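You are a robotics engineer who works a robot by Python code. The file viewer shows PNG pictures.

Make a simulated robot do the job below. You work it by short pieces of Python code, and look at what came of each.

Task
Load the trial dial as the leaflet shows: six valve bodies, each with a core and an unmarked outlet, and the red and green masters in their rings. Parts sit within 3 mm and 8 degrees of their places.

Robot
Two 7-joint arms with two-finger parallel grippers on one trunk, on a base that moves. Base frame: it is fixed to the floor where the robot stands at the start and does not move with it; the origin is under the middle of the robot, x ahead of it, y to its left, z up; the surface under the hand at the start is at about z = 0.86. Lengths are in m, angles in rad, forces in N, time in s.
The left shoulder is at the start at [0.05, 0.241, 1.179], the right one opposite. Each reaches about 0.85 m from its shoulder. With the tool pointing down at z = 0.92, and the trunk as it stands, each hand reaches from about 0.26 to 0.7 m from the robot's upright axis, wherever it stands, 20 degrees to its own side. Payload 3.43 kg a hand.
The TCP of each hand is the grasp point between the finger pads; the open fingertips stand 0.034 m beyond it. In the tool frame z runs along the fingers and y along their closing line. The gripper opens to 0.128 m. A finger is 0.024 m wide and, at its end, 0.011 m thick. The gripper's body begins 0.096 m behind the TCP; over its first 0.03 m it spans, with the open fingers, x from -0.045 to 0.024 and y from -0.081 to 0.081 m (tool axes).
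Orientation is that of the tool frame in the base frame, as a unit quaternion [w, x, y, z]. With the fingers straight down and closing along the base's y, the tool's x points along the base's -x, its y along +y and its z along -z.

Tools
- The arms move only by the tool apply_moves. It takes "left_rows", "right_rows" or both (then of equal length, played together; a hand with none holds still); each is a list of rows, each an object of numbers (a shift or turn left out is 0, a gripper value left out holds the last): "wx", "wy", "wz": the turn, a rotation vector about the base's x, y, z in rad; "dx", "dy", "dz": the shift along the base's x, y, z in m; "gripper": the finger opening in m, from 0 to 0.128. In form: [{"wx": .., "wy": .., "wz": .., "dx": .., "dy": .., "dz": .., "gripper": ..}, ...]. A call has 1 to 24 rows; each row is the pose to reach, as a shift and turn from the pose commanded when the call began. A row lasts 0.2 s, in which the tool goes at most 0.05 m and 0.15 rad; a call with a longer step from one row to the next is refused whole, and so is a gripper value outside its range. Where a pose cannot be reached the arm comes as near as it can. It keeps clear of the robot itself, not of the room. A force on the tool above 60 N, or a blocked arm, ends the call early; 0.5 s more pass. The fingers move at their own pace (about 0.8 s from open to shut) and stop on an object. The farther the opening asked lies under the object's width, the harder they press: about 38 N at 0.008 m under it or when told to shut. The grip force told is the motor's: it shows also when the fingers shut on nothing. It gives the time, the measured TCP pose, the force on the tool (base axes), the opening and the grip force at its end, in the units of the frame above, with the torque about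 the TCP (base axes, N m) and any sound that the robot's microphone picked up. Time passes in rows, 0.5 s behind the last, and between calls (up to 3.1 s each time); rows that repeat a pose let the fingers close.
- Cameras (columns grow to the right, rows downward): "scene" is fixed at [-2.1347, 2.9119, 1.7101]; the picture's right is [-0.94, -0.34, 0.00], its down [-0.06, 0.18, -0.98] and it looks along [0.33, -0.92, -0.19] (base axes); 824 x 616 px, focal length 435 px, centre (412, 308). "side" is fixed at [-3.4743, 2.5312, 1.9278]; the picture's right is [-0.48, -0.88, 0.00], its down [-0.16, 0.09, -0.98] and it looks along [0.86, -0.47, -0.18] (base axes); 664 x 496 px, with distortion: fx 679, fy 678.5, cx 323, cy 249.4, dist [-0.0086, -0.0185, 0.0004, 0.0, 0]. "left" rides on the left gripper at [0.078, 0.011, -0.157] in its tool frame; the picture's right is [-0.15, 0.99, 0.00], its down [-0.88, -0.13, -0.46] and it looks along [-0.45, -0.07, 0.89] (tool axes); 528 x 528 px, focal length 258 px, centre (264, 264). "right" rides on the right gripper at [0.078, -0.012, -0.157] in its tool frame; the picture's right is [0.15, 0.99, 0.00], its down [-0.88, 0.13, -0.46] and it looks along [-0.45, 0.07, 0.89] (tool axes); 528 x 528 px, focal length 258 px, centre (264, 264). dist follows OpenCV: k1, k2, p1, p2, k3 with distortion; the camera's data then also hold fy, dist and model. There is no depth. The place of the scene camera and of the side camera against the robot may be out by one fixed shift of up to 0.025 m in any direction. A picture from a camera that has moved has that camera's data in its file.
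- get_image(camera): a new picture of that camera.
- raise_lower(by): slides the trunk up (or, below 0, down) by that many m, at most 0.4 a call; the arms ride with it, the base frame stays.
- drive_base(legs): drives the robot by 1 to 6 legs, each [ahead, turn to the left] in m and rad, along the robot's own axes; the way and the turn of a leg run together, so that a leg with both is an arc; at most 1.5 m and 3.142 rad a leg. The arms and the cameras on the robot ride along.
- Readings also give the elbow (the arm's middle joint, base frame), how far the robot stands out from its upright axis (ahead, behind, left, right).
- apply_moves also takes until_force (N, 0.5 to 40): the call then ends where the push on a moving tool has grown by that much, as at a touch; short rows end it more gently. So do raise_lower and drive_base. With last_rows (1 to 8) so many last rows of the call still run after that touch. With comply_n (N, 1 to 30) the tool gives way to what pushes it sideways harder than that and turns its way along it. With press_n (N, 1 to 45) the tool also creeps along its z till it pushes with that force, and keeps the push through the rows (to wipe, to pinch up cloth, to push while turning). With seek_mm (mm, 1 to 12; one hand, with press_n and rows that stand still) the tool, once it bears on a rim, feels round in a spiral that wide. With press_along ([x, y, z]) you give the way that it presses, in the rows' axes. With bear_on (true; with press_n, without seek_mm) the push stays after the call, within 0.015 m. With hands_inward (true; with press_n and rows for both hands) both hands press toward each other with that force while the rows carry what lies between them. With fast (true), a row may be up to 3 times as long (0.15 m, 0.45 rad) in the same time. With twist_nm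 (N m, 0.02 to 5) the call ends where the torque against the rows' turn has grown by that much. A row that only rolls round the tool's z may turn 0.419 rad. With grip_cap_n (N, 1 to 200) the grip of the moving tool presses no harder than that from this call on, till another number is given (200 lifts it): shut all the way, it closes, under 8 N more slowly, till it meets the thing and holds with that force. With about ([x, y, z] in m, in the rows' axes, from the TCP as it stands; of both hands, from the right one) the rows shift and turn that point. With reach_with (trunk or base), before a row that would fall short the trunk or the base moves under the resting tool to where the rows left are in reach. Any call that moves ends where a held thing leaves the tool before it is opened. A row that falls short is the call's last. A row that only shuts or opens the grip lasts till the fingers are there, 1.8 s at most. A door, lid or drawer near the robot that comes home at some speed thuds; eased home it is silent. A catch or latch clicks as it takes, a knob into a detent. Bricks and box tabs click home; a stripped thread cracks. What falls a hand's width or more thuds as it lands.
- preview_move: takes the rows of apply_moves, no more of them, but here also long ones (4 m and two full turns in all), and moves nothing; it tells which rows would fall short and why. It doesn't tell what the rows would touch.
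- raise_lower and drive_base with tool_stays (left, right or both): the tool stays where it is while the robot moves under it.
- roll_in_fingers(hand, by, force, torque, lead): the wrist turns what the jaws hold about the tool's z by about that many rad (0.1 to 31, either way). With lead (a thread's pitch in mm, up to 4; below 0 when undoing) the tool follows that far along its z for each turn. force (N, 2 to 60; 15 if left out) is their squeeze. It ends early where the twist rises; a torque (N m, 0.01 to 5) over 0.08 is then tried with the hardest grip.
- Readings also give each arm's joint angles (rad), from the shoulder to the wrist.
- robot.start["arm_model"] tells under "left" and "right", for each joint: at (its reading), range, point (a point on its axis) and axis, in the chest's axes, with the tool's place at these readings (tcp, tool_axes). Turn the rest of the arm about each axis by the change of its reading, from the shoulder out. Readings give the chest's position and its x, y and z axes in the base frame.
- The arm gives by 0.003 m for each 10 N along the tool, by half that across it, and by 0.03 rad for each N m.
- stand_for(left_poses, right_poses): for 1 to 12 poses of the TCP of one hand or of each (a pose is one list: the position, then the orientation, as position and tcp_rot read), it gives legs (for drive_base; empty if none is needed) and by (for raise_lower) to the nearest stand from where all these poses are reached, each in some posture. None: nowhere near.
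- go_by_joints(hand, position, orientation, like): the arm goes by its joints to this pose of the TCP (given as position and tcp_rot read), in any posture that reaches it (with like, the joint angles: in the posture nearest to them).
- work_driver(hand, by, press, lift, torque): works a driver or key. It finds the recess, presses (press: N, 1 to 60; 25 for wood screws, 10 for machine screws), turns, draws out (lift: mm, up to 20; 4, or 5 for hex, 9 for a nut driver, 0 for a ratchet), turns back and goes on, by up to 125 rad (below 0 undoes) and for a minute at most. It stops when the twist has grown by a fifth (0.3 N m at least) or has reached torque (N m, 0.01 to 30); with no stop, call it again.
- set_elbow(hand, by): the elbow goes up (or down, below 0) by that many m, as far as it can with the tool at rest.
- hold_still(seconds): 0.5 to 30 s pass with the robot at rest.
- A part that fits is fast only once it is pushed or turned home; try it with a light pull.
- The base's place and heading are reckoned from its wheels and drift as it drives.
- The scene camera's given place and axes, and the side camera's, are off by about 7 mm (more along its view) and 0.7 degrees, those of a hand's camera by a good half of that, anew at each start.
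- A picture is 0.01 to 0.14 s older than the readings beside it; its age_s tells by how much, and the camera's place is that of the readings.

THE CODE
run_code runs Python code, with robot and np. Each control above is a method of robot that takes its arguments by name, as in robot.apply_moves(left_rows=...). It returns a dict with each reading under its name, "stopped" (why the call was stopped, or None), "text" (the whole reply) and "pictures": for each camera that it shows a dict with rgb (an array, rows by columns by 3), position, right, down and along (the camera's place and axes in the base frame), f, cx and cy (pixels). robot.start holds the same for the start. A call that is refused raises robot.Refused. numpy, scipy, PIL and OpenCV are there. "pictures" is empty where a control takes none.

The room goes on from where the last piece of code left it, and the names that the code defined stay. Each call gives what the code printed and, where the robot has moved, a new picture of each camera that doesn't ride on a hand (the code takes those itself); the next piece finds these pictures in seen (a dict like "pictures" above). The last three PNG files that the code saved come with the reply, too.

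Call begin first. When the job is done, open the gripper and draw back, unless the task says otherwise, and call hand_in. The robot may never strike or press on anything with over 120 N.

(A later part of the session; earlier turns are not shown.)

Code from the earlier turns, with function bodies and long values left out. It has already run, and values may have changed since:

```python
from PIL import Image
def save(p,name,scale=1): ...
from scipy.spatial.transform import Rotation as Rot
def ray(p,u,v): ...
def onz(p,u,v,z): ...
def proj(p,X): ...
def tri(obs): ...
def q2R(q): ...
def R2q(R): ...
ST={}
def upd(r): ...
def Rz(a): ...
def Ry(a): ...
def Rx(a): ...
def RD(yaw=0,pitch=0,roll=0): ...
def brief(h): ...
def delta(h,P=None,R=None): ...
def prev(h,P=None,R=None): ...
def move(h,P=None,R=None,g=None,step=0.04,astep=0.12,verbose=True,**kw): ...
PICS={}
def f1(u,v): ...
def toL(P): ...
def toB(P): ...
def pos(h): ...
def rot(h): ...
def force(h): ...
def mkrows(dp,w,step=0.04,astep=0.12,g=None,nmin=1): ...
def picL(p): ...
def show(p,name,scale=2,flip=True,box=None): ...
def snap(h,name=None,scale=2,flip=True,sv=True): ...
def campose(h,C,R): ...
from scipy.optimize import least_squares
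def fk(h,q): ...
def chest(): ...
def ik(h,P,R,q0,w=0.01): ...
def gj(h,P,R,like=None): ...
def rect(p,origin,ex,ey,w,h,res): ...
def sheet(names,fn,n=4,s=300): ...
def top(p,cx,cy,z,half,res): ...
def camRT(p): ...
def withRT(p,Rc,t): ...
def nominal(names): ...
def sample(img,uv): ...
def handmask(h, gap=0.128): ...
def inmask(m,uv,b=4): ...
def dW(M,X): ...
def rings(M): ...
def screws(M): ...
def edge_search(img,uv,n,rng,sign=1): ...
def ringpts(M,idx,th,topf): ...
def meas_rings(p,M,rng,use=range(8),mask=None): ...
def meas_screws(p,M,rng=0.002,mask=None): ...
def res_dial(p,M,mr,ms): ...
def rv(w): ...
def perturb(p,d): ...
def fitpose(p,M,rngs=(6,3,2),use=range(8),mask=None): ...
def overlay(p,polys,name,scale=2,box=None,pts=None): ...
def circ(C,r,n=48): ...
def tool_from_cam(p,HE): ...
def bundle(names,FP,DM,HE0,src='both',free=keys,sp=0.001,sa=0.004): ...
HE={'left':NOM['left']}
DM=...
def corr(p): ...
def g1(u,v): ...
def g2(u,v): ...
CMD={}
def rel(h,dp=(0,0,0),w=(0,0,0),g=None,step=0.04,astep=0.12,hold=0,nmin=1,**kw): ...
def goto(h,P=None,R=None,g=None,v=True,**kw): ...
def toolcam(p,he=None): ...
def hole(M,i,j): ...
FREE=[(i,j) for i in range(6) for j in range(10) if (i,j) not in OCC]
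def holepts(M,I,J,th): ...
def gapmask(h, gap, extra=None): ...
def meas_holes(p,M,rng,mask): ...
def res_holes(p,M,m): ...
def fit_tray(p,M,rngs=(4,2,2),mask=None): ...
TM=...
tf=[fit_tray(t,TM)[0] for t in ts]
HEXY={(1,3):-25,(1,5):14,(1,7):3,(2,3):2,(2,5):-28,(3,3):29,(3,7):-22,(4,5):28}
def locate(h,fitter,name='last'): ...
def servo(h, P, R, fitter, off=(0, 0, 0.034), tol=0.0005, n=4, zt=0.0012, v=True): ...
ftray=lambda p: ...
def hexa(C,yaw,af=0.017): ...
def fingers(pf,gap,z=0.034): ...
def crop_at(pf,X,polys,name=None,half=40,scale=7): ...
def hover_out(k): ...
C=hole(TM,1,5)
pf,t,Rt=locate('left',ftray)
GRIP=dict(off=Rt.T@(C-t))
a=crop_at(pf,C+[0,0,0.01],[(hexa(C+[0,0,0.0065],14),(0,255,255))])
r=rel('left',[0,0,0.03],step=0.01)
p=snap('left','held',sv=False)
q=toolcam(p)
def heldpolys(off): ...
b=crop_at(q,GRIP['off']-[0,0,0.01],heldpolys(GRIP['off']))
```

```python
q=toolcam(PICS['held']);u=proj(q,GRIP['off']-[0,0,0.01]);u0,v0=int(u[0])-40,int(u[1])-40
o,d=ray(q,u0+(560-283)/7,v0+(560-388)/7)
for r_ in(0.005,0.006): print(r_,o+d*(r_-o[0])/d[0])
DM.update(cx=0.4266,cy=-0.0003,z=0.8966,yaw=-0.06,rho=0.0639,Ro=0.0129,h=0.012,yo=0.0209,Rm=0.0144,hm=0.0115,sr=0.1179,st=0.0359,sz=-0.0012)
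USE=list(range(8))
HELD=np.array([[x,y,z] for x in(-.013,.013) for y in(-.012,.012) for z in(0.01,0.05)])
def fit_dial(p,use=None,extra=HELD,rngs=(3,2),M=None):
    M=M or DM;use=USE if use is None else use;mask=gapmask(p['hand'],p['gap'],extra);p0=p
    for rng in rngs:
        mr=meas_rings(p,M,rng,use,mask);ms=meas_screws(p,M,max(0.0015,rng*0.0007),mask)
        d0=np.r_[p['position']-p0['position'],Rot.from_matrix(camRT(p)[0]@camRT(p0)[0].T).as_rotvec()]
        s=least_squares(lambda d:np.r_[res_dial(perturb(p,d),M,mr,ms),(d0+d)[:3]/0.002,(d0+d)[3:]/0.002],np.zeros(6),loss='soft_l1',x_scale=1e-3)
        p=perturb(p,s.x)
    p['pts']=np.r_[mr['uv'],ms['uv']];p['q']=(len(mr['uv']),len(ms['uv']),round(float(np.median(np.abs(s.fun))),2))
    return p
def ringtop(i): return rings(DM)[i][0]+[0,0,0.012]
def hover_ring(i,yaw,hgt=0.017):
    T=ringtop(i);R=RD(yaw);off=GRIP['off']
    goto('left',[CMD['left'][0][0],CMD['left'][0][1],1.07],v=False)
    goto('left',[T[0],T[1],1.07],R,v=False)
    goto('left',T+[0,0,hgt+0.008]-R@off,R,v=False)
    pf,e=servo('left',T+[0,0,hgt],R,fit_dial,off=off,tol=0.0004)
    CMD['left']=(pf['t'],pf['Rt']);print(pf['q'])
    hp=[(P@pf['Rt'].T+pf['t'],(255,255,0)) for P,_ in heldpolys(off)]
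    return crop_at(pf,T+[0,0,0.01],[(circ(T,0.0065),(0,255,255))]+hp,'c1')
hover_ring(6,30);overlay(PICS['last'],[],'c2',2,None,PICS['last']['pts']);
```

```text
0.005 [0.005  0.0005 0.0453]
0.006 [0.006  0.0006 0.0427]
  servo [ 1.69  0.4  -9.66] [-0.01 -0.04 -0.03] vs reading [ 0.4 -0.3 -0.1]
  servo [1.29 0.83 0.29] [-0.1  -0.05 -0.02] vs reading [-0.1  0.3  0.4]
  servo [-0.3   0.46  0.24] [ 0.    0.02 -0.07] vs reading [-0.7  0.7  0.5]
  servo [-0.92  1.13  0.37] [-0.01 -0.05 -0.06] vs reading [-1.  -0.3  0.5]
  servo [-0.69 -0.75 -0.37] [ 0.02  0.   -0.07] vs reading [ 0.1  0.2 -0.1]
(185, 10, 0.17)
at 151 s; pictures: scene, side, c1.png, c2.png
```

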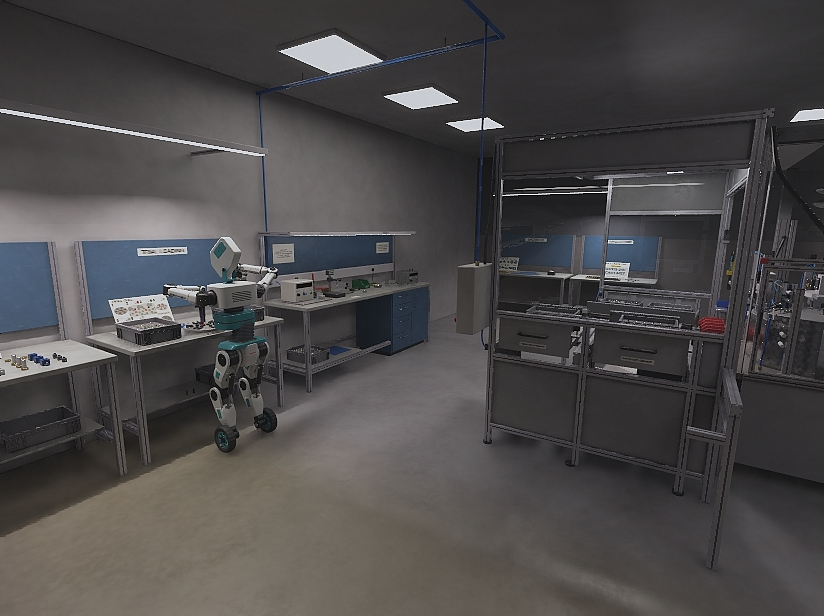

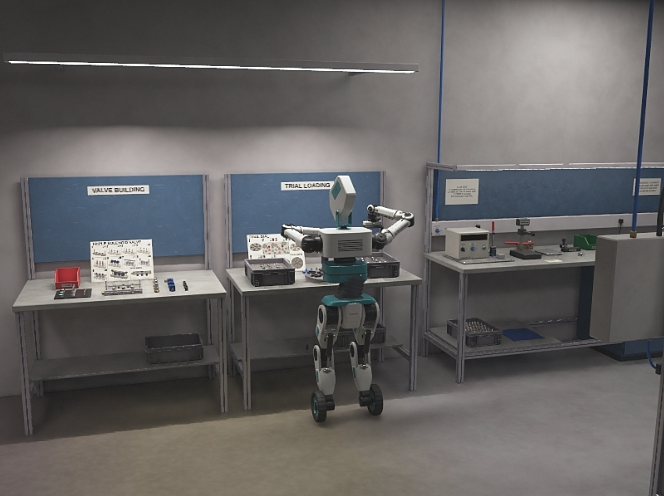

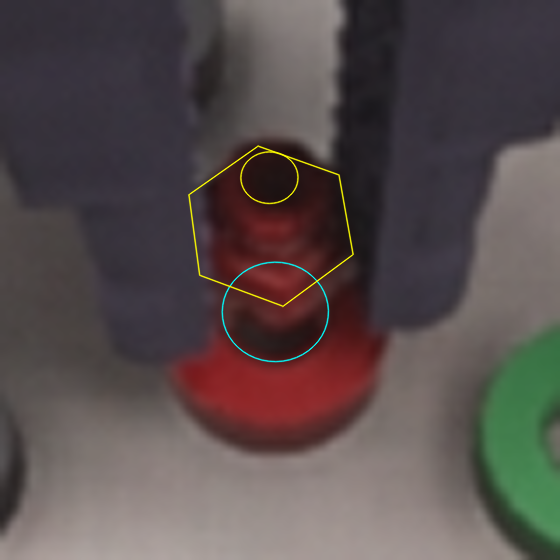

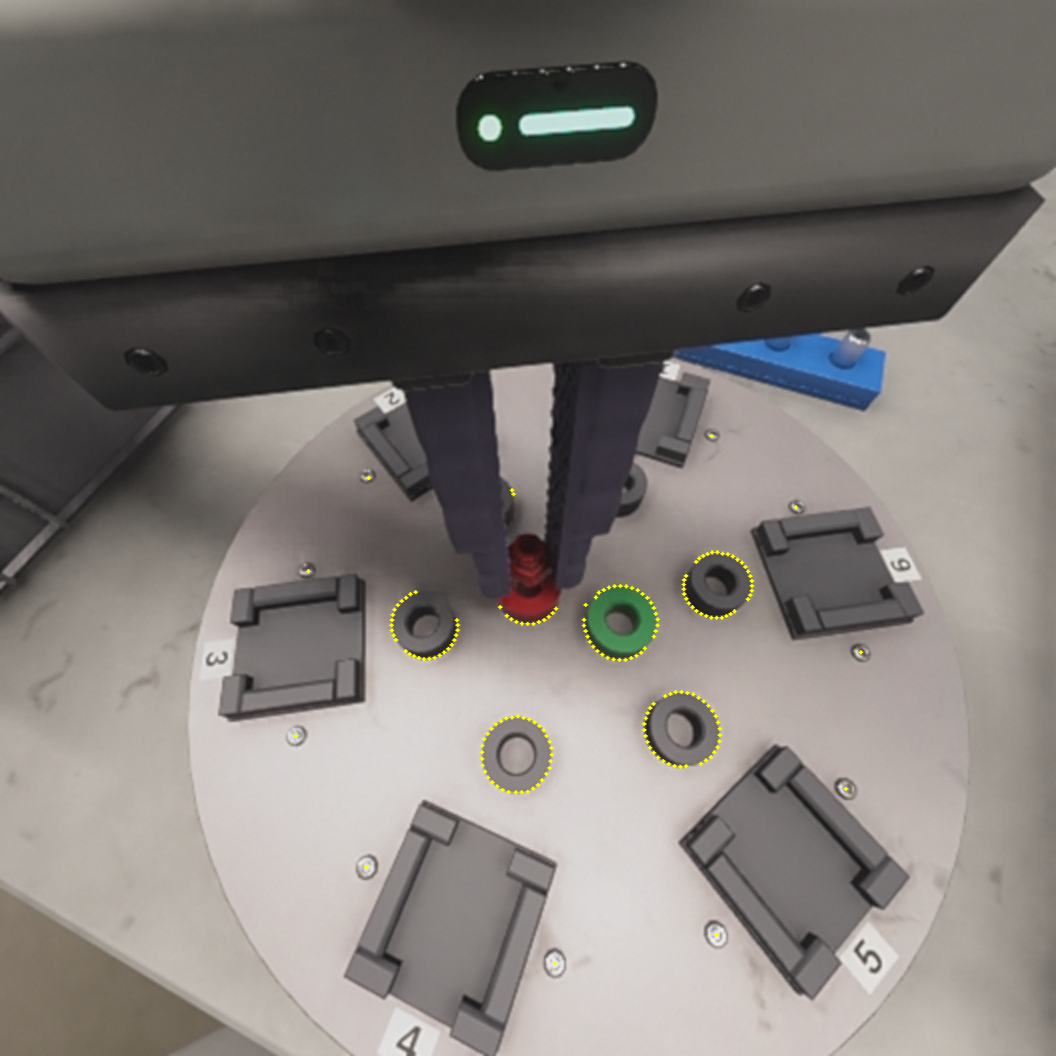

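```python
T=ringtop(6);off=GRIP['off']
def where(h,T,off,fitter=fit_dial):
    pf,t,Rt=locate(h,fitter);e=t+Rt@off-T;print('  at',np.round(e*1000,2),'F',np.round(force(h),1),'stop',ST['stopped'] and ST['stopped'][:40]);return e
pf,e=servo('left',T+[0,0,0.012],RD(30),fit_dial,off=off,tol=0.0006,n=2)
r=rel('left',np.r_[e[:2]*0.5,-0.0145+e[2]],step=0.00075,until_force=4);print(r['text'].split('\n')[-1])
e=where('left',T,off)
crop_at(PICS['last'],T+[0,0,0.01],[(circ(T,0.0145),(0,255,255))],'c1');
```

```text
servo [-0.69 -0.76 -5.37] [ 0.03 -0.   -0.07] vs reading [ 0.1  0.2 -0.1]
  servo [-0.02 -0.32  0.47] [ 0.05  0.02 -0.04] vs reading [-0.1  1.  -0.5]
stopped in row 16 (left hand): the force on the tool changed by as much as was asked; the commanded pose now lies on the row's line, as far along as the tool got
  at [ 0.49 -0.05  1.47] F [-0.1  0.3  0. ] stop stopped in row 16 (left hand): the force
at 155 s; pictures: scene, side, c1.png
```

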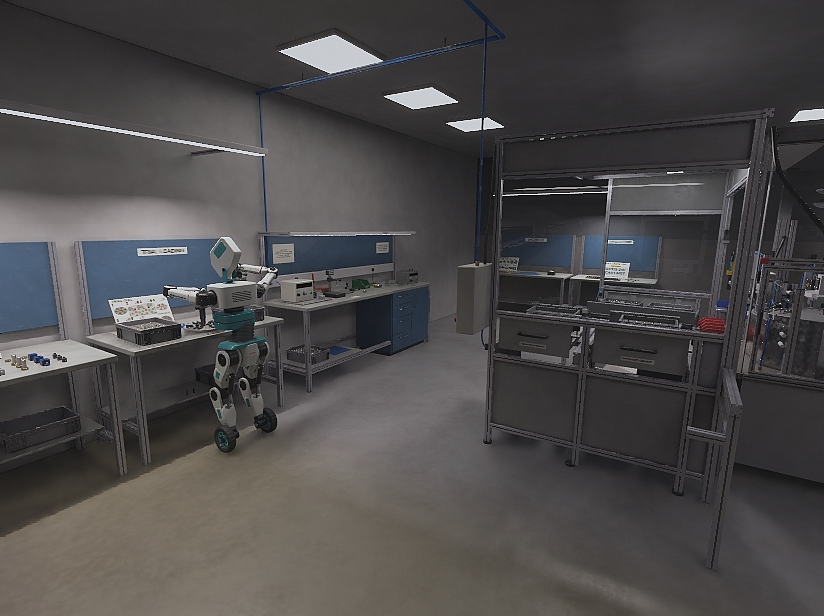

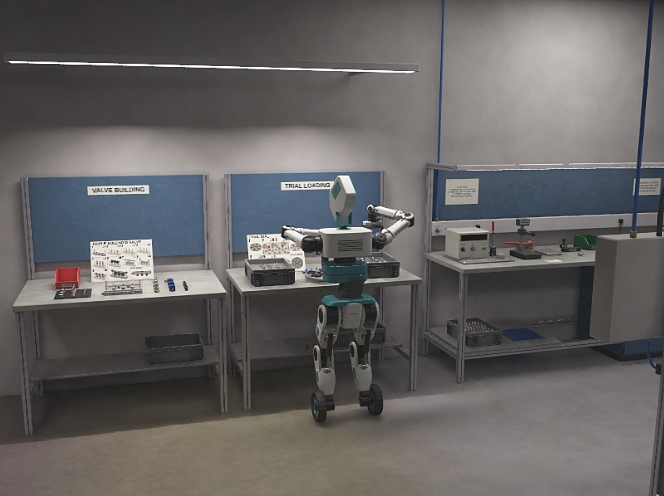

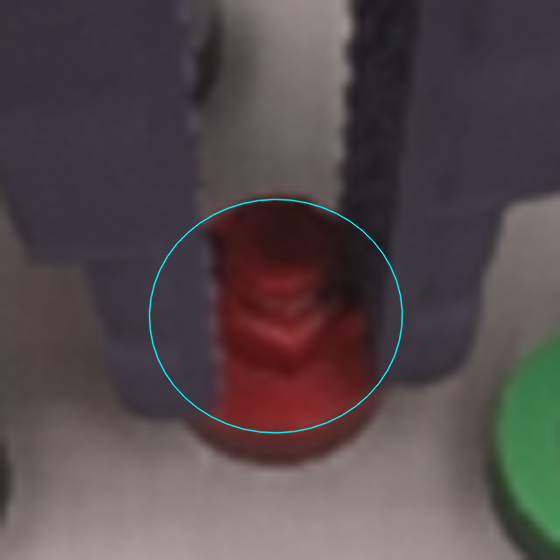

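```python
r=rel('left',[0,0,-0.003],step=0.0005,until_force=7);e=where('left',T,off)
rel('left',g=0.028,hold=2);print(brief('left'))
rel('left',[0,0,0.03],step=0.01)
pf,t,Rt=locate('left',fit_dial)
def outpolys(T,yaw): return [(hexa(T+[0,0,0.0065],yaw),(0,255,255)),(circ(T+[0,0,0.0185],0.003),(0,255,255))]
crop_at(pf,T+[0,0,0.01],outpolys(T,30),'c1');
```

```text
at [ 0.5  -0.06  1.4 ] F [-0.5  0.9  4.7] stop None
left p=[0.4273 0.02   0.9435] gap=0.0278 gf=0.2 F=[-0.6, 0.3, 0.5] T=[-0.01, 0.0, 0.01] stop=None
at 159 s; pictures: scene, side, c1.png
```

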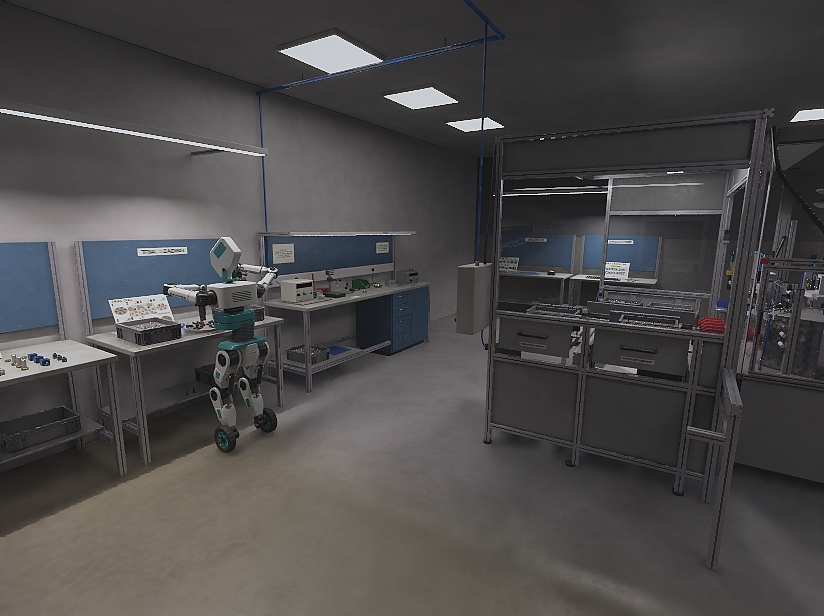

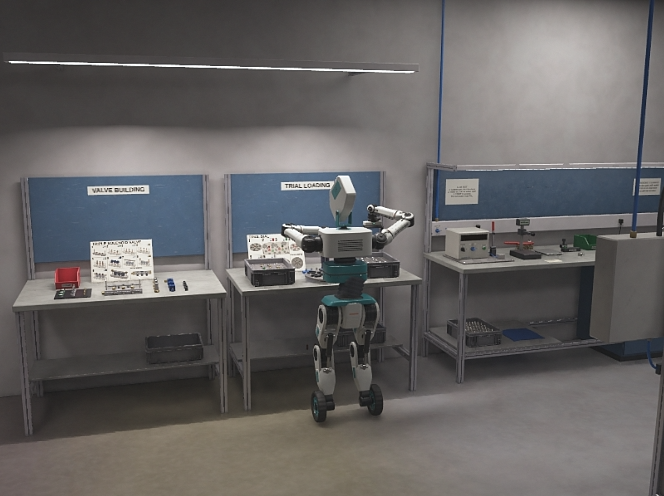

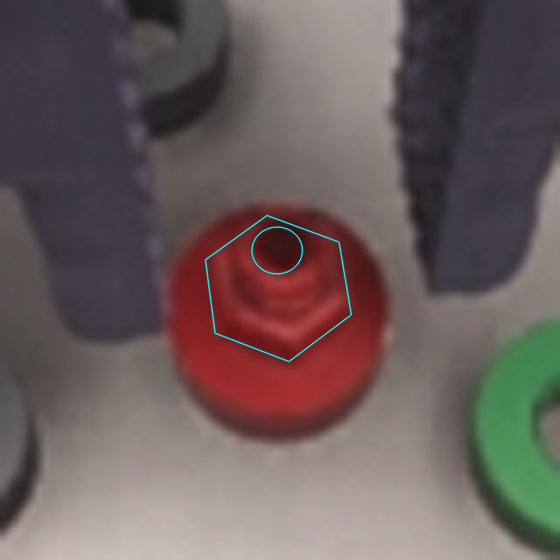

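```python
def up(h,z): goto(h,[CMD[h][0][0],CMD[h][0][1],z],v=False)
def hover_out(k):
    C=hole(TM,*k);R=RD(HEXY[k])
    up('left',1.07)
    goto('left',[C[0],C[1],1.07],R,g=0.034,v=False)
    goto('left',C+[0,0,0.034+0.026],R,g=0.034,v=False)
    pf,e=servo('left',C+[0,0,0.024],R,ftray,tol=0.0015,zt=0.003,n=2)
    CMD['left']=(pf['t'],pf['Rt'])
    return crop_at(pf,C+[0,0,0.01],outpolys(C,HEXY[k]),'c1'),e
def pick_out(k,e):
    C=hole(TM,*k);R=RD(HEXY[k])
    r=rel('left',np.r_[e[:2]*0.7,-0.0215+e[2]],step=0.005,until_force=5)
    if r['stopped']: print(r['text']);raise Exception('stopped')
    pf,e=servo('left',C+[0,0,0.0008],R,ftray,tol=0.0007,zt=0.0008,n=4)
    CMD['left']=(pf['t'],pf['Rt'])
    rel('left',g=0.0,hold=2);print(brief('left'))
    if not 0.0145<ST['left_finger_gap']<0.0168: raise Exception('odd gap')
    pf,t,Rt=locate('left',ftray);GRIP['off']=Rt.T@(C-t);print('off',GRIP['off']*1000)
    GRIP['off'][1]*=0.3
    r=rel('left',[0,0,0.016],step=0.003,until_force=12)
    if r['stopped']: print(r['text']);raise Exception('stopped')
    rel('left',[0,0,0.03],step=0.015)
    q=toolcam(snap('left','held',sv=False));print(brief('left'))
    FREE.append(k)
    return crop_at(q,GRIP['off']-[0,0,0.01],heldpolys(GRIP['off']))
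FREE.append((1,5))
a,e=hover_out((2,3));b=pick_out((2,3),e)
Image.fromarray(np.hstack([a,b])).save('c1.png')
```

```text
servo [ 0.88 -1.11 -3.89] [-0.19 -0.32  0.12] vs reading [ 0.5 -0.1 -0.7]
  servo [-0.3   0.61  0.48] [-0.17 -0.32  0.14] vs reading [-0.1 -0.2  0.2]
  servo [ 0.49  1.56 -0.77] [-0.15 -0.27  0.16] vs reading [ 0.  -0.6 -0.7]
  servo [ 0.14  0.02 -0.68] [-0.15 -0.27  0.12] vs reading [-0.3 -0.3 -0.4]
left p=[0.4707 0.4493 0.9779] gap=0.0155 gf=37.8 F=[-0.1, 0.7, 0.6] T=[0.01, 0.0, -0.02] stop=None
off [-0.0043  0.1656 35.3385]
left p=[0.4715 0.4492 1.0255] gap=0.0155 gf=37.2 F=[-0.5, 0.5, -0.3] T=[-0.02, 0.01, 0.02] stop=None
at 170 s; pictures: scene, side, c1.png
```

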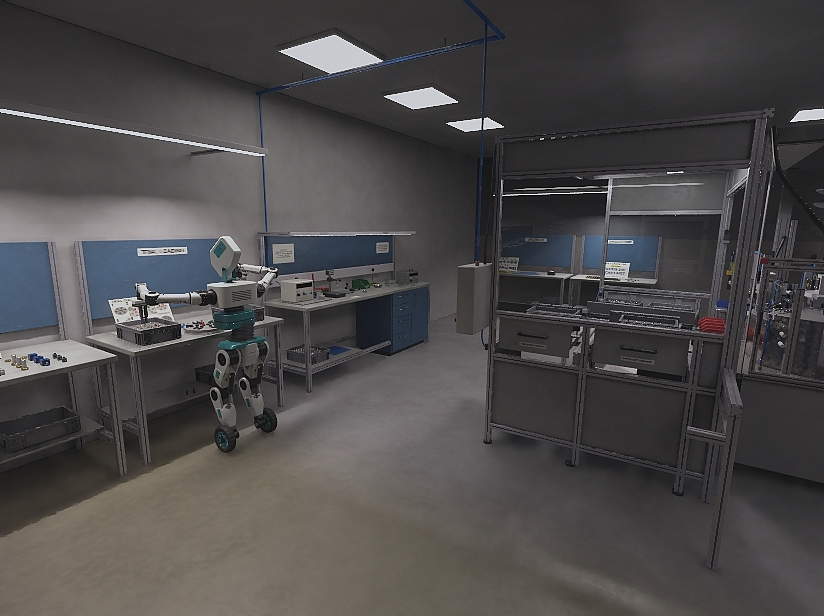

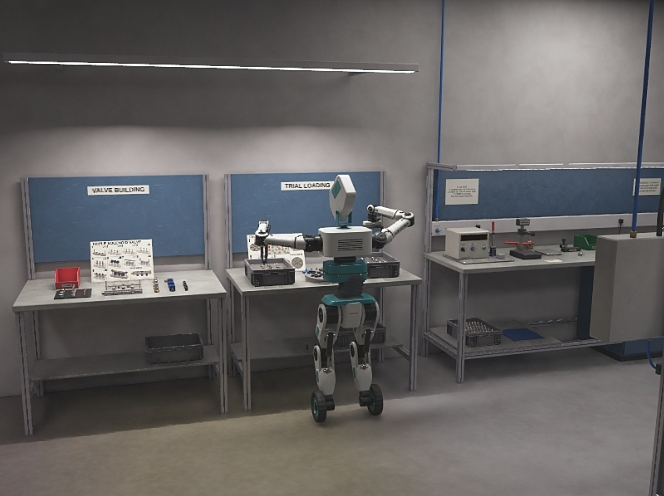

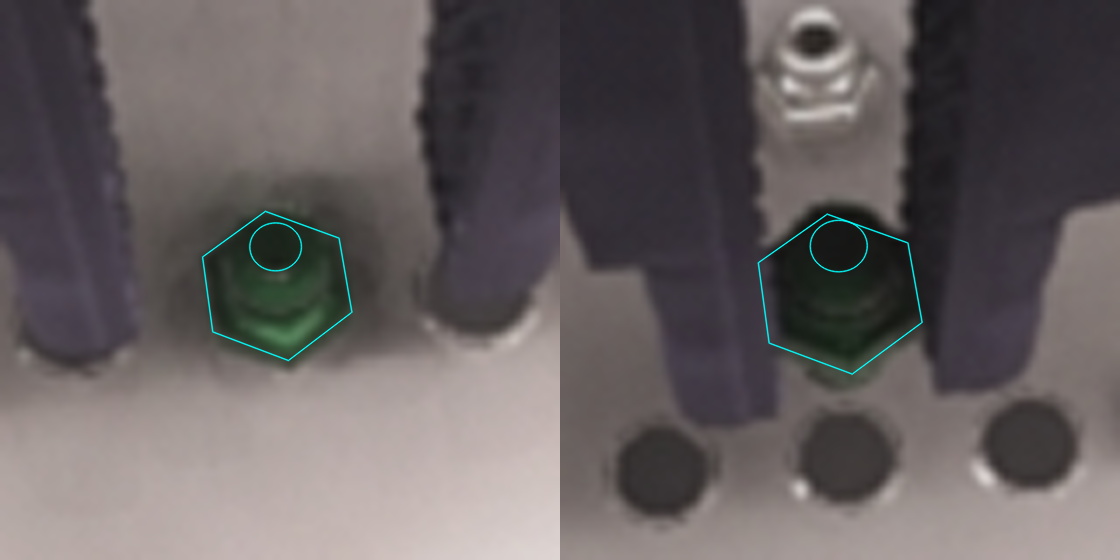

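```python
def put_out(i,yaw,seat=0.0032):
    T=ringtop(i);R=RD(yaw);off=GRIP['off']
    up('left',1.07)
    goto('left',[T[0],T[1],1.07],R,v=False)
    goto('left',T+[0,0,0.03]-R@off,R,v=False)
    pf,e=servo('left',T+[0,0,0.02],R,fit_dial,off=off,tol=0.0015,zt=0.002,n=1)
    for attempt in range(3):
        pf,e=servo('left',T+[0,0,0.0135],R,fit_dial,off=off,tol=0.0006,n=4)
        CMD['left']=(pf['t'],pf['Rt'])
        r=rel('left',np.r_[e[:2]*0.5,-0.016+e[2]],step=0.00075,until_force=4.5)
        e=where('left',T,off)
        if e[2]<seat: break
        if e[2]<0.007:
            r=rel('left',[0,0,-e[2]-0.002],step=0.0006,until_force=7);e=where('left',T,off)
            if e[2]<seat: break
        print('not in; again')
    else: raise Exception('not seated')
    rel('left',g=0.028,hold=2)
    rel('left',[0,0,0.032],step=0.01)
    pf,t,Rt=locate('left',fit_dial);CMD['left']=(t,Rt)
    return crop_at(pf,T+[0,0,0.01],outpolys(T+[0,0,0.001],yaw),'c1')
put_out(7,90);show(PICS['last'],'c2')
```

```text
servo [ -1.63  -2.42 -11.98] [-0.34  0.28  0.09] vs reading [-0.3  0.2  0.2]
  servo [0.36 0.58 1.21] [-0.18 -0.25 -0.4 ] vs reading [0.1 0.3 1. ]
  servo [ 0.36  0.58 -5.29] [-0.18 -0.25 -0.39] vs reading [0.1 0.3 1. ]
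  servo [ 0.11  0.55 -1.22] [0.37 0.15 0.1 ] vs reading [ 0.1  0.8 -0.2]
  servo [ 0.01 -0.69  0.94] [-0.15 -0.21  0.1 ] vs reading [0.  1.1 0.3]
  servo [ 0.98 -0.18  0.17] [-0.15 -0.1   0.11] vs reading [ 0.4 -0.2  0.9]
  servo [0.54 0.86 0.08] [-0.2  -0.14  0.11] vs reading [ 0.1  0.4 -0.4]
  at [-0.39 -0.01  1.18] F [-0.1 -1.9  0.6] stop stopped in row 20 (left hand): the force
at 184 s; pictures: scene, side, c1.png, c2.png
```

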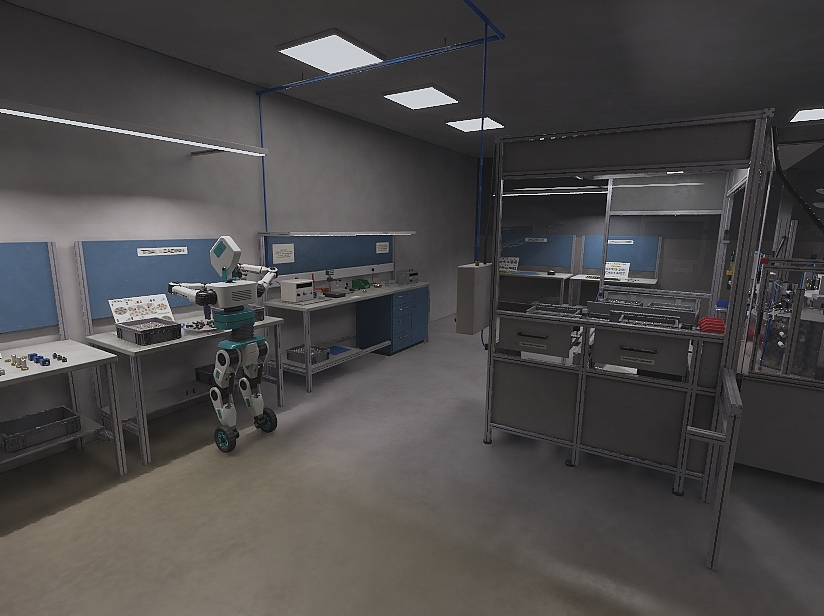

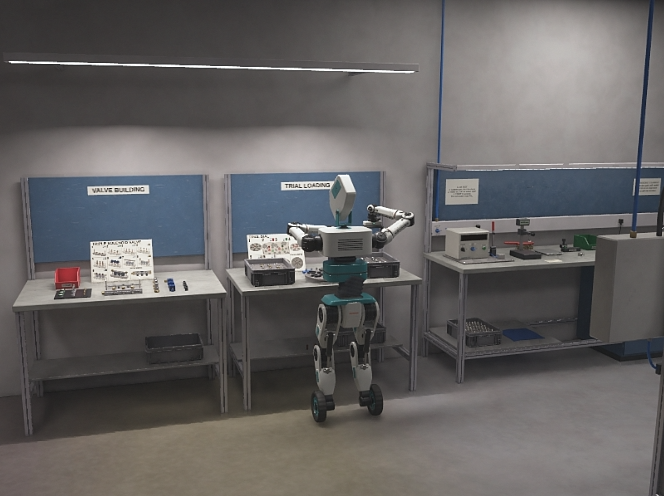

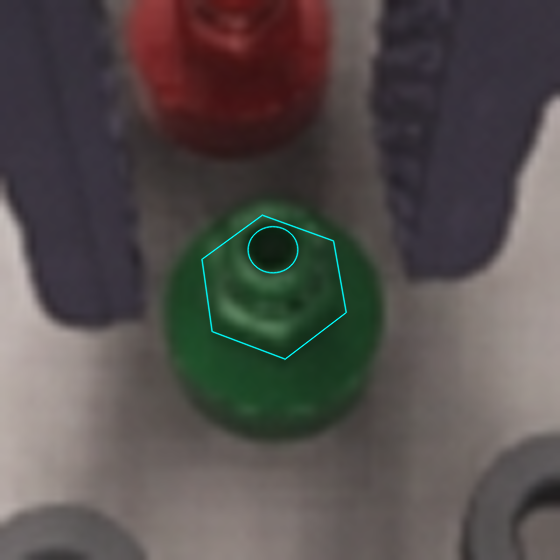

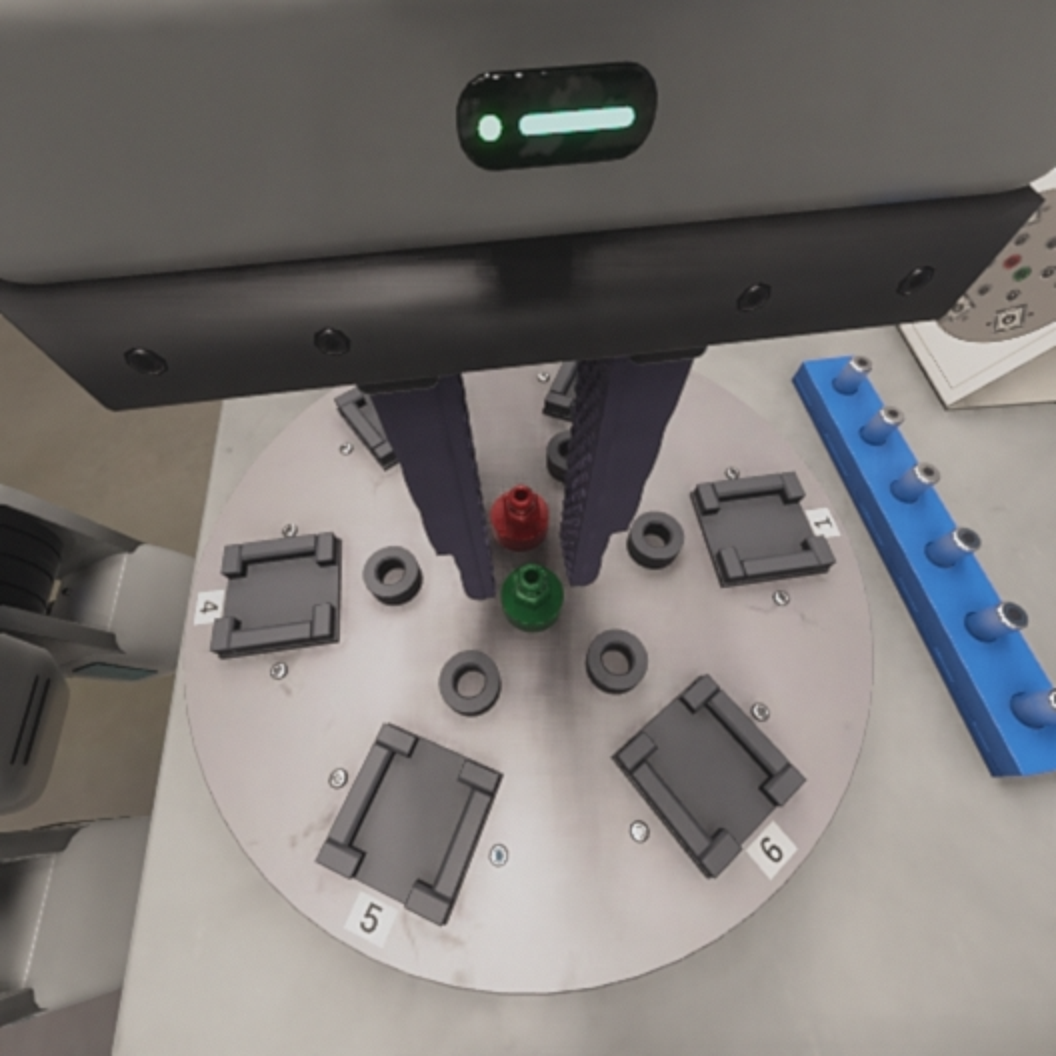

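```python
a,e=hover_out((1,7));pf=PICS['last']
ims=[crop_at(pf,hole(TM,*k)+[0,0,0.01],outpolys(hole(TM,*k),HEXY[k]),None,25,12) for k in[(1,7),(1,3),(2,5)]]
Image.fromarray(np.hstack(ims)).save('c1.png')
```

```text
servo [ 0.17 -1.05 -0.03] [ 0.31 -0.3  -0.04] vs reading [ 0.6 -0.7 -0.3]
at 189 s; pictures: scene, side, c1.png
```

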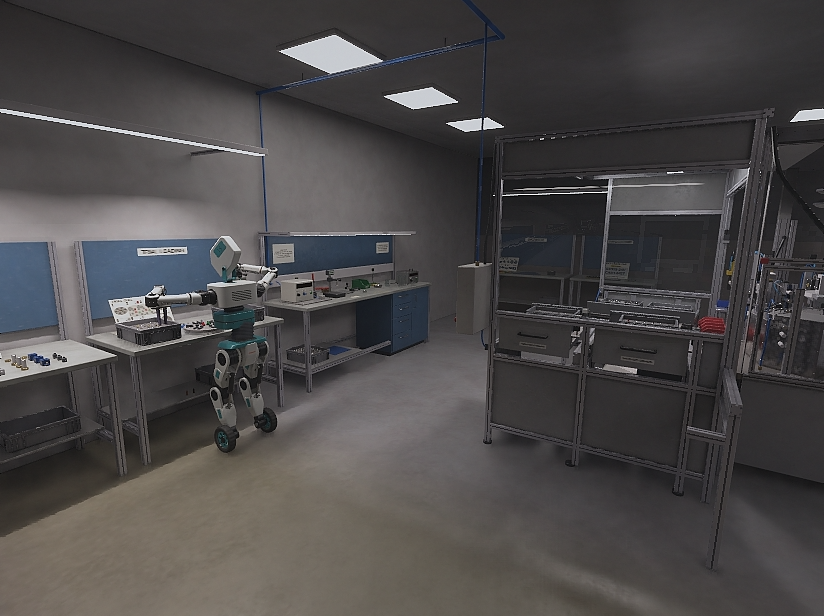

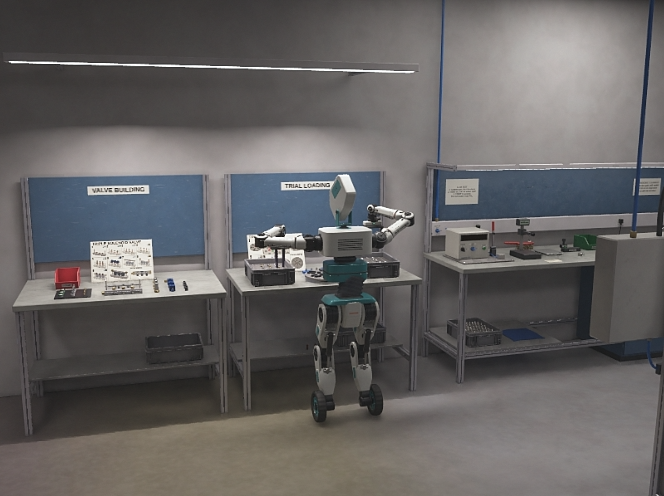

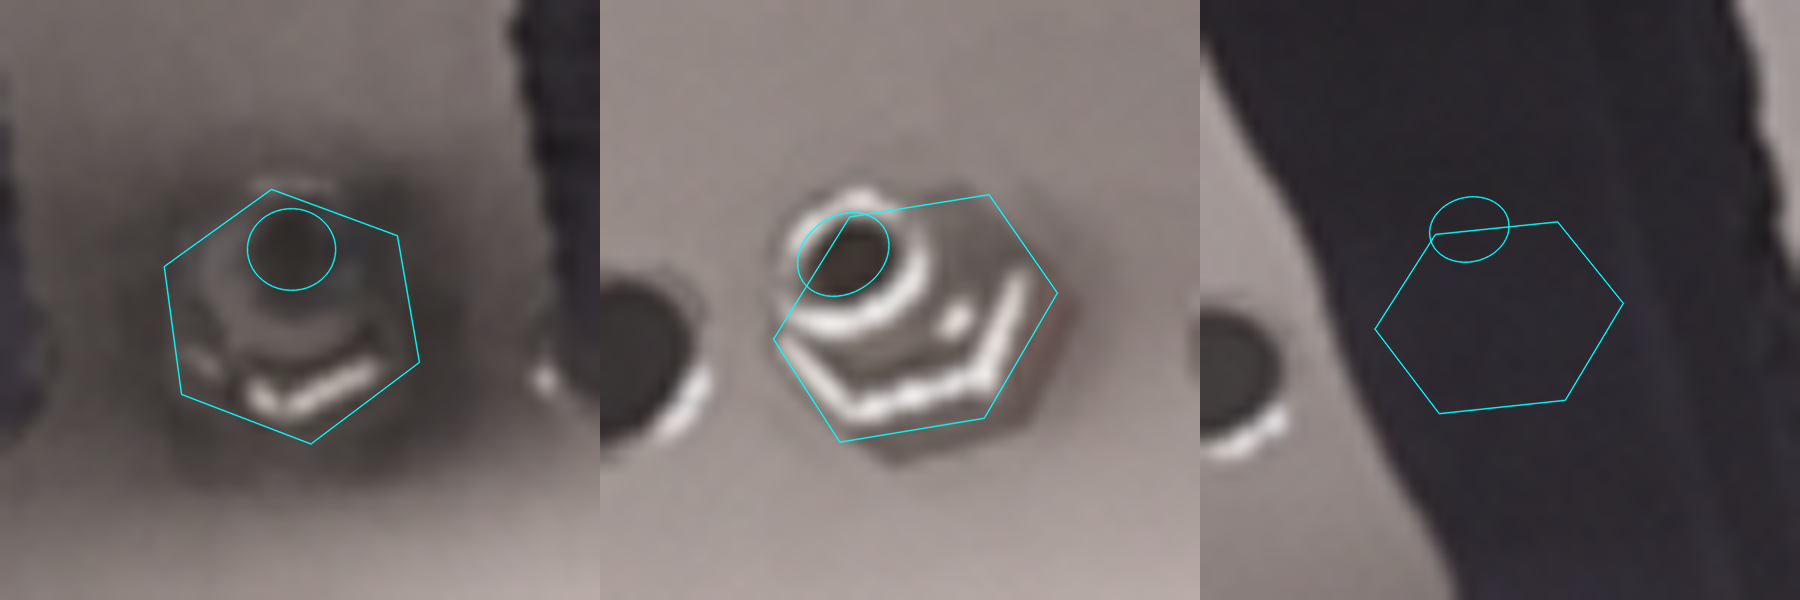

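```python
HEXY[(1,7)]=-7;HEXY[(1,3)]=-20
C=hole(TM,1,7);goto('left',None,RD(-7),v=False)
pf,e=servo('left',C+[0,0,0.024],RD(-7),ftray,tol=0.0015,zt=0.003,n=2)
b=pick_out((1,7),e);Image.fromarray(b).save('c1.png')
rows=[]
for t in tf[1:]:
    rows.append(np.hstack([crop_at(t,hole(TM,*k)+[0,0,0.008],[(hexa(hole(TM,*k)+[0,0,0.0065],HEXY[k],0.0165),(0,255,255))],None,20,9) for k in[(2,5),(3,3),(3,7),(4,5)]]))
Image.fromarray(np.vstack(rows)).save('c2.png')
```

```text
servo [-1.05  0.43 -1.03] [ 0.06  0.08 -0.06] vs reading [ 0.6 -0.8 -0.5]
  servo [-0.75 -0.18 -2.24] [ 0.08  0.03 -0.16] vs reading [ 0.5 -0.1 -0.8]
  servo [-0.78 -0.2  -0.43] [ 0.08  0.03 -0.15] vs reading [ 0.9  0.5 -0.3]
  servo [-0.26 -1.11 -0.49] [ 0.1   0.07 -0.17] vs reading [ 1.  -0.8 -0.5]
  servo [ 0.08  0.22 -0.45] [ 0.11  0.06 -0.15] vs reading [ 1.   0.5 -0.3]
left p=[0.4094 0.3484 0.9784] gap=0.0161 gf=37.7 F=[-0.4, 0.5, -0.1] T=[0.04, -0.04, -0.03] stop=None
off [-0.5512  0.7773 35.1629]
left p=[0.411  0.3482 1.0215] gap=0.0161 gf=38.3 F=[-0.4, 0.0, 0.3] T=[0.02, 0.03, -0.03] stop=None
at 196 s; pictures: scene, side, c1.png, c2.png
```

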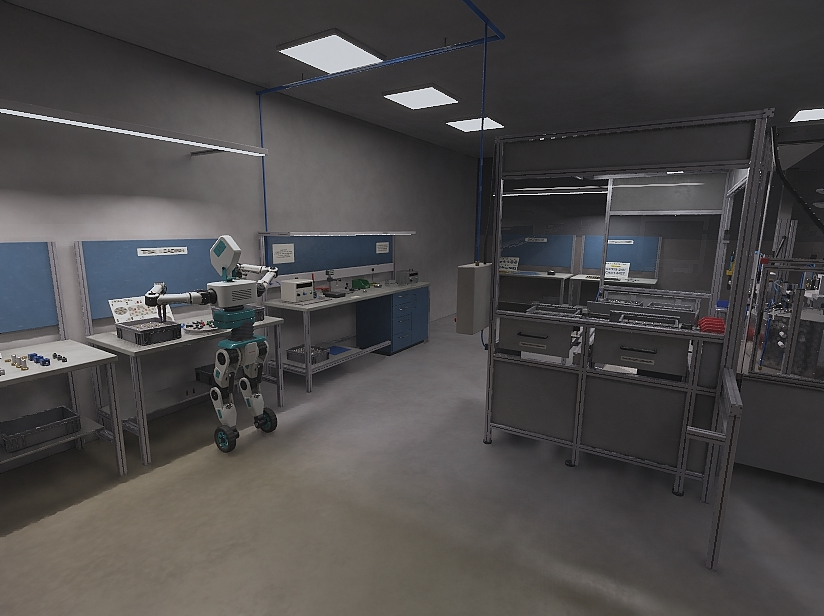

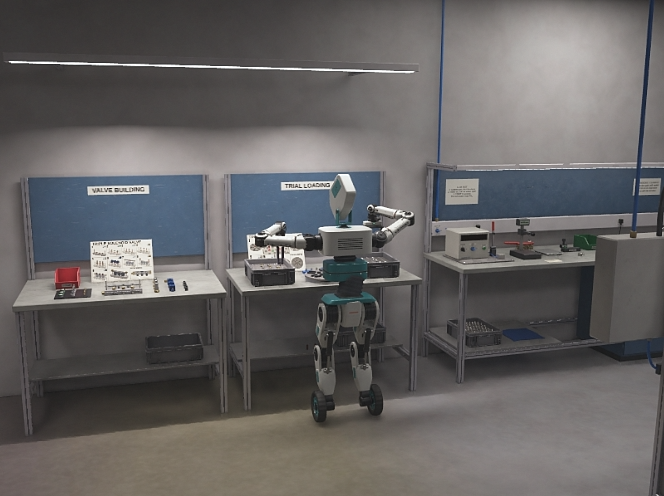

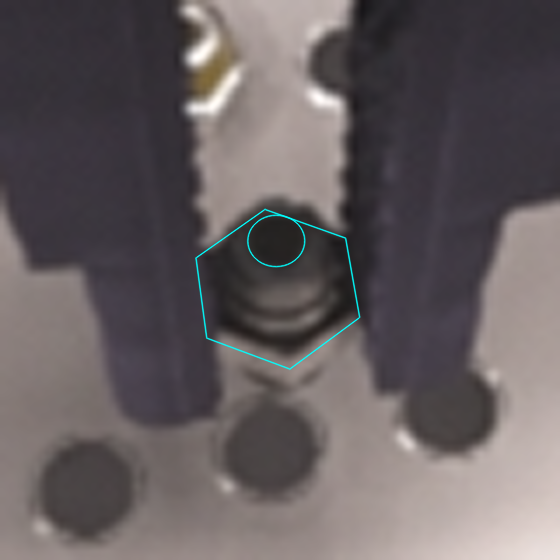

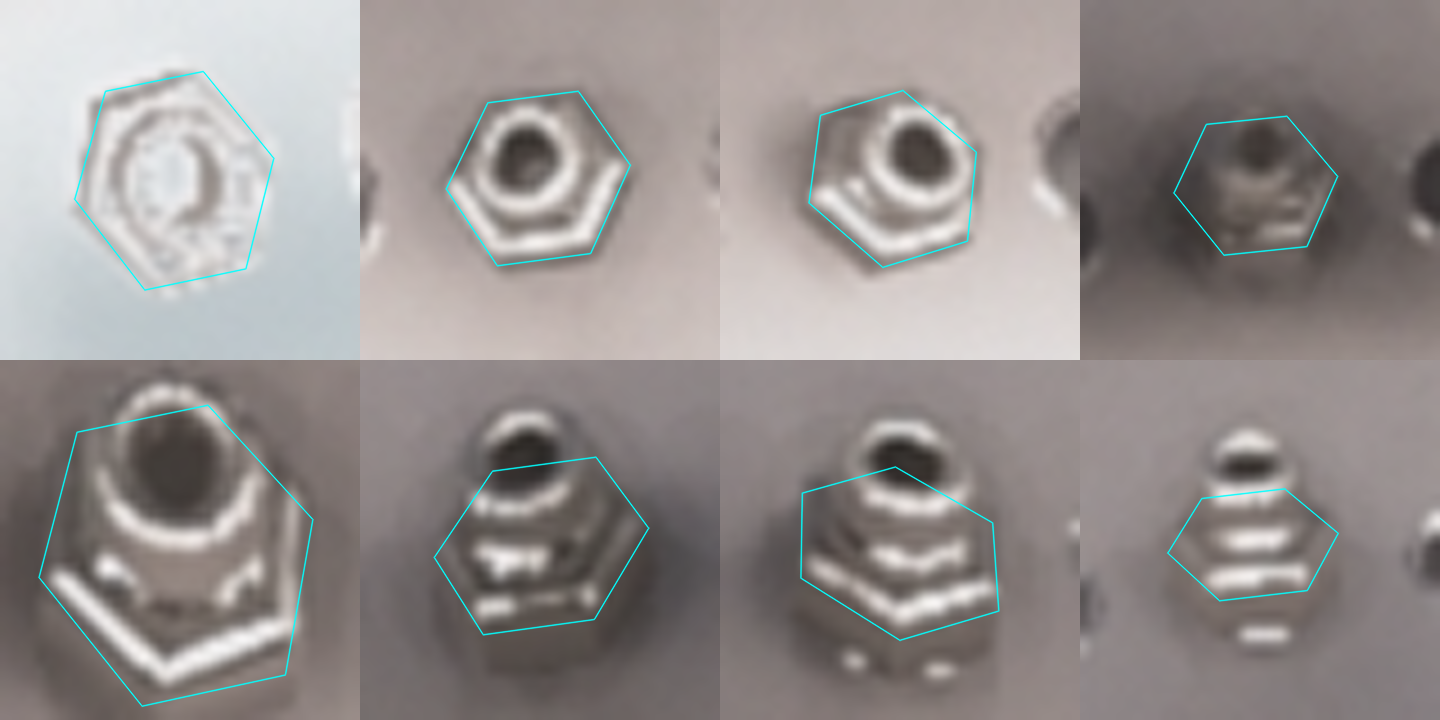

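```python
HEXY[(2,5)]=-20
put_out(0,0);show(PICS['last'],'c2')
```

```text
servo [ -0.78   0.84 -11.31] [-0.05  0.2   0.12] vs reading [-0.5  0.2  0.6]
  servo [ 0.23 -0.33 -0.31] [-0.08  0.26  0.06] vs reading [0.4 1.  0.1]
  servo [ 0.24 -0.31 -6.85] [-0.07  0.27  0.08] vs reading [0.4 1.  0.2]
  servo [ 0.26 -0.23  1.  ] [-0.09  0.12  0.07] vs reading [0.5 0.4 0.5]
  at [-0.55  0.23  1.66] F [-0.2  0.4  0.6] stop stopped in row 19 (left hand): the force
at 208 s; pictures: scene, side, c1.png, c2.png
```

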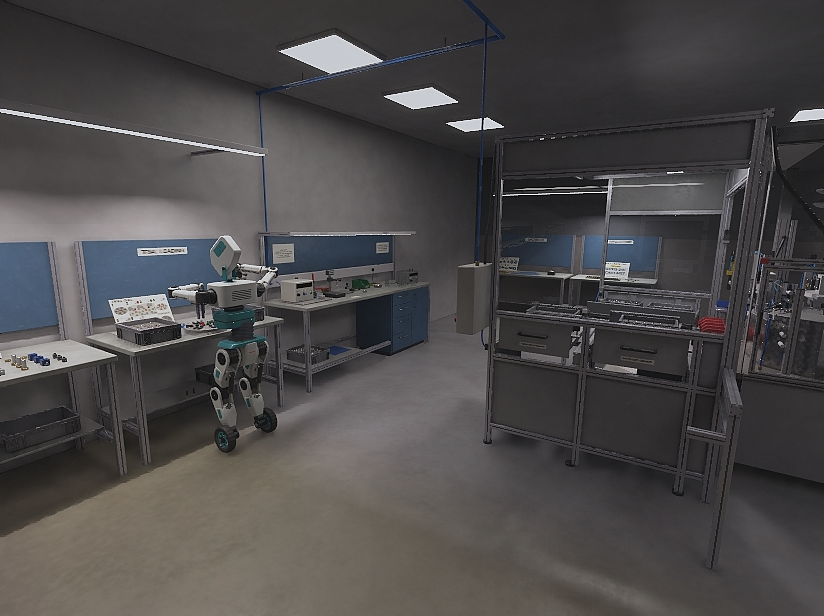

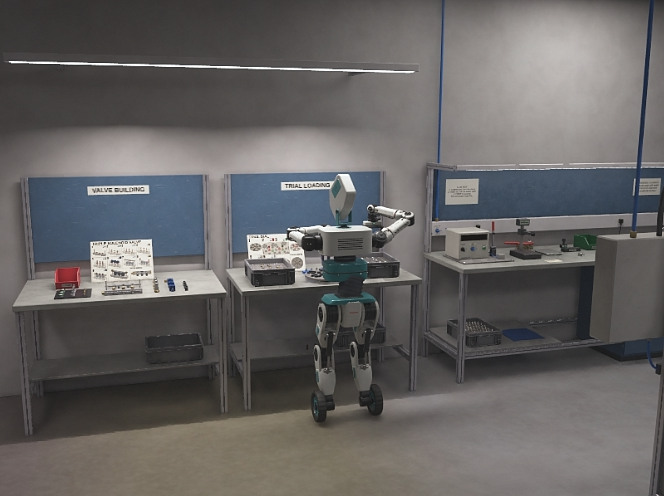

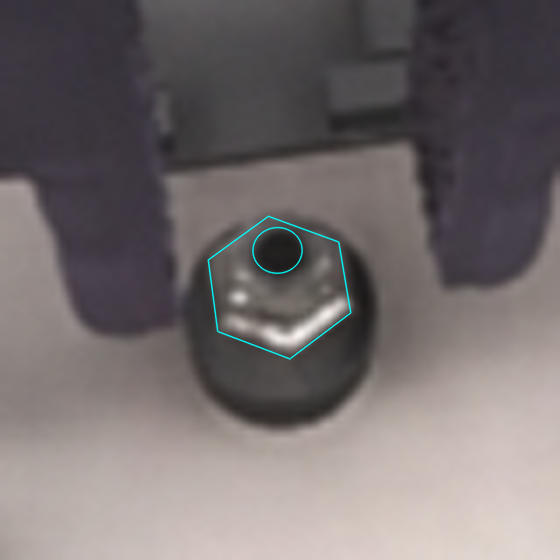

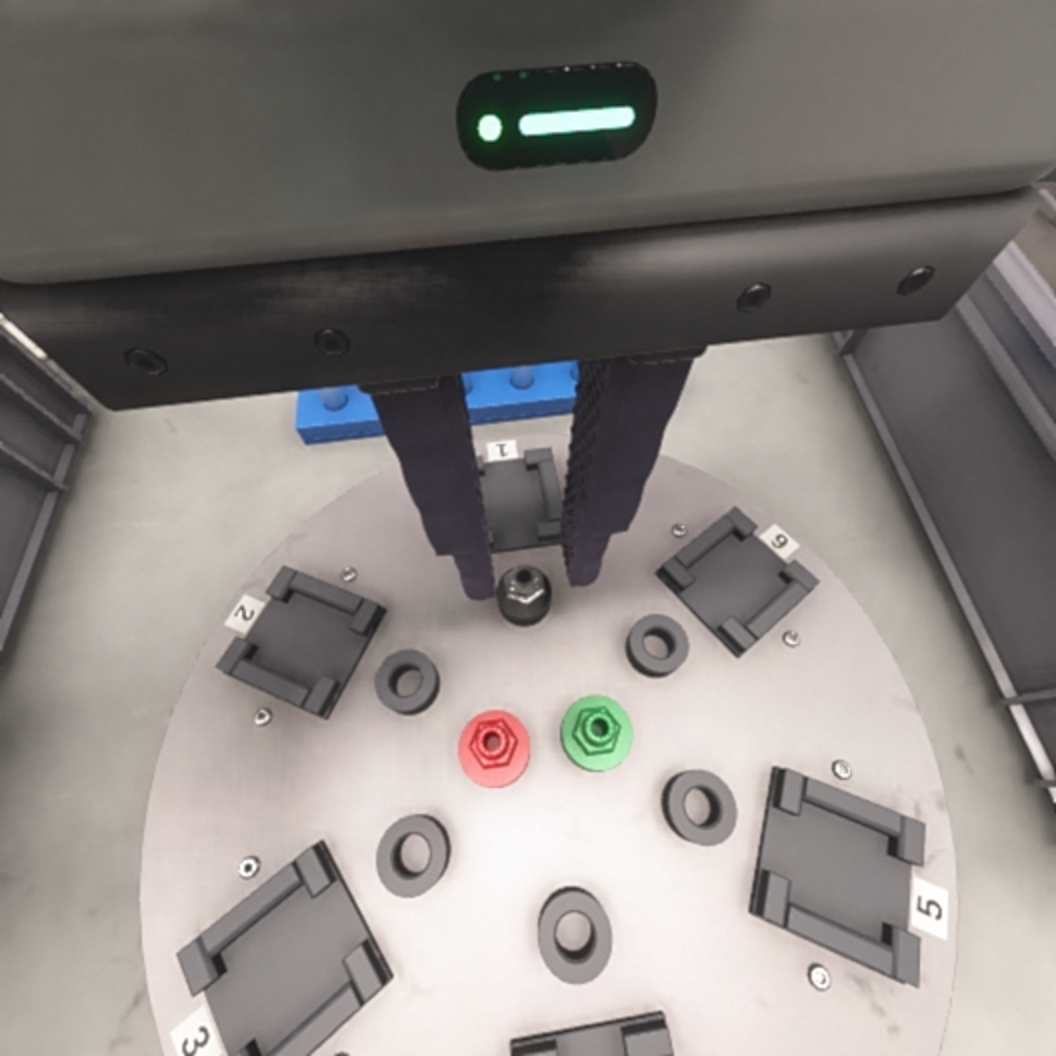

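```python
for k in[(1,3),(2,5),(3,7)]: HEXY[k]+=60
def do_out(k,i,yaw):
    a,e=hover_out(k);b=pick_out(k,e);c=put_out(i,yaw)
    return np.hstack([a,b,c])
Image.fromarray(do_out((1,3),1,60)).save('c1.png')
```

```text
left p=[0.4125 0.4541 0.9989] gap=0.0338 gf=0.0 F=[-0.3, -0.2, -0.3] T=[0.03, -0.05, 0.02] stop=None err [ 0.9 -3.9  3.8] [-0.   -0.26  0.32]
  servo [-0.56 -3.37  1.23] [ 0.18 -0.36  0.26] vs reading [ 1.3 -0.6  0.4]
  servo [0.84 1.05 0.02] [-0.17  0.14 -0.28] vs reading [ 0.   0.3 -0.5]
  servo [-0.76  1.75 -2.65] [-0.14  0.03 -0.24] vs reading [ 0.6 -0.6  0. ]
  servo [-0.59 -0.14 -0.24] [-0.08  0.11 -0.28] vs reading [0.3 0.5 0.4]
left p=[0.4136 0.4491 0.9777] gap=0.0158 gf=38.1 F=[0.5, 0.0, 0.4] T=[0.0, 0.0, 0.0] stop=None
off [ 0.516   0.2525 34.862 ]
left p=[0.4135 0.4505 1.0243] gap=0.0158 gf=37.8 F=[-0.7, 0.7, -0.4] T=[0.0, 0.02, -0.03] stop=None
  servo [  0.13  -1.16 -11.09] [-0.32  0.1   0.32] vs reading [-0.1  0.1 -0.2]
  servo [ 0.66  0.3  -0.05] [ 0.01  0.38 -0.17] vs reading [-0.   0.8  0.4]
  servo [ 0.65  0.3  -6.55] [ 0.01  0.38 -0.17] vs reading [-0.   0.8  0.4]
  servo [-0.86 -0.63 -0.33] [ 0.29 -0.01 -0.22] vs reading [0.1 0.6 0.3]
  servo [ 0.07  0.95 -0.43] [-0.1  -0.24 -0.21] vs reading [ 0.  -0.5 -0.7]
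  servo [ 0.32  0.09 -0.39] [-0.11 -0.21 -0.18] vs reading [1.  0.2 0.8]
  at [-0.2  -0.03  1.68] F [-0.7 -0.5  0.5] stop stopped in row 19 (left hand): the force
at 232 s; pictures: scene, side, c1.png
```

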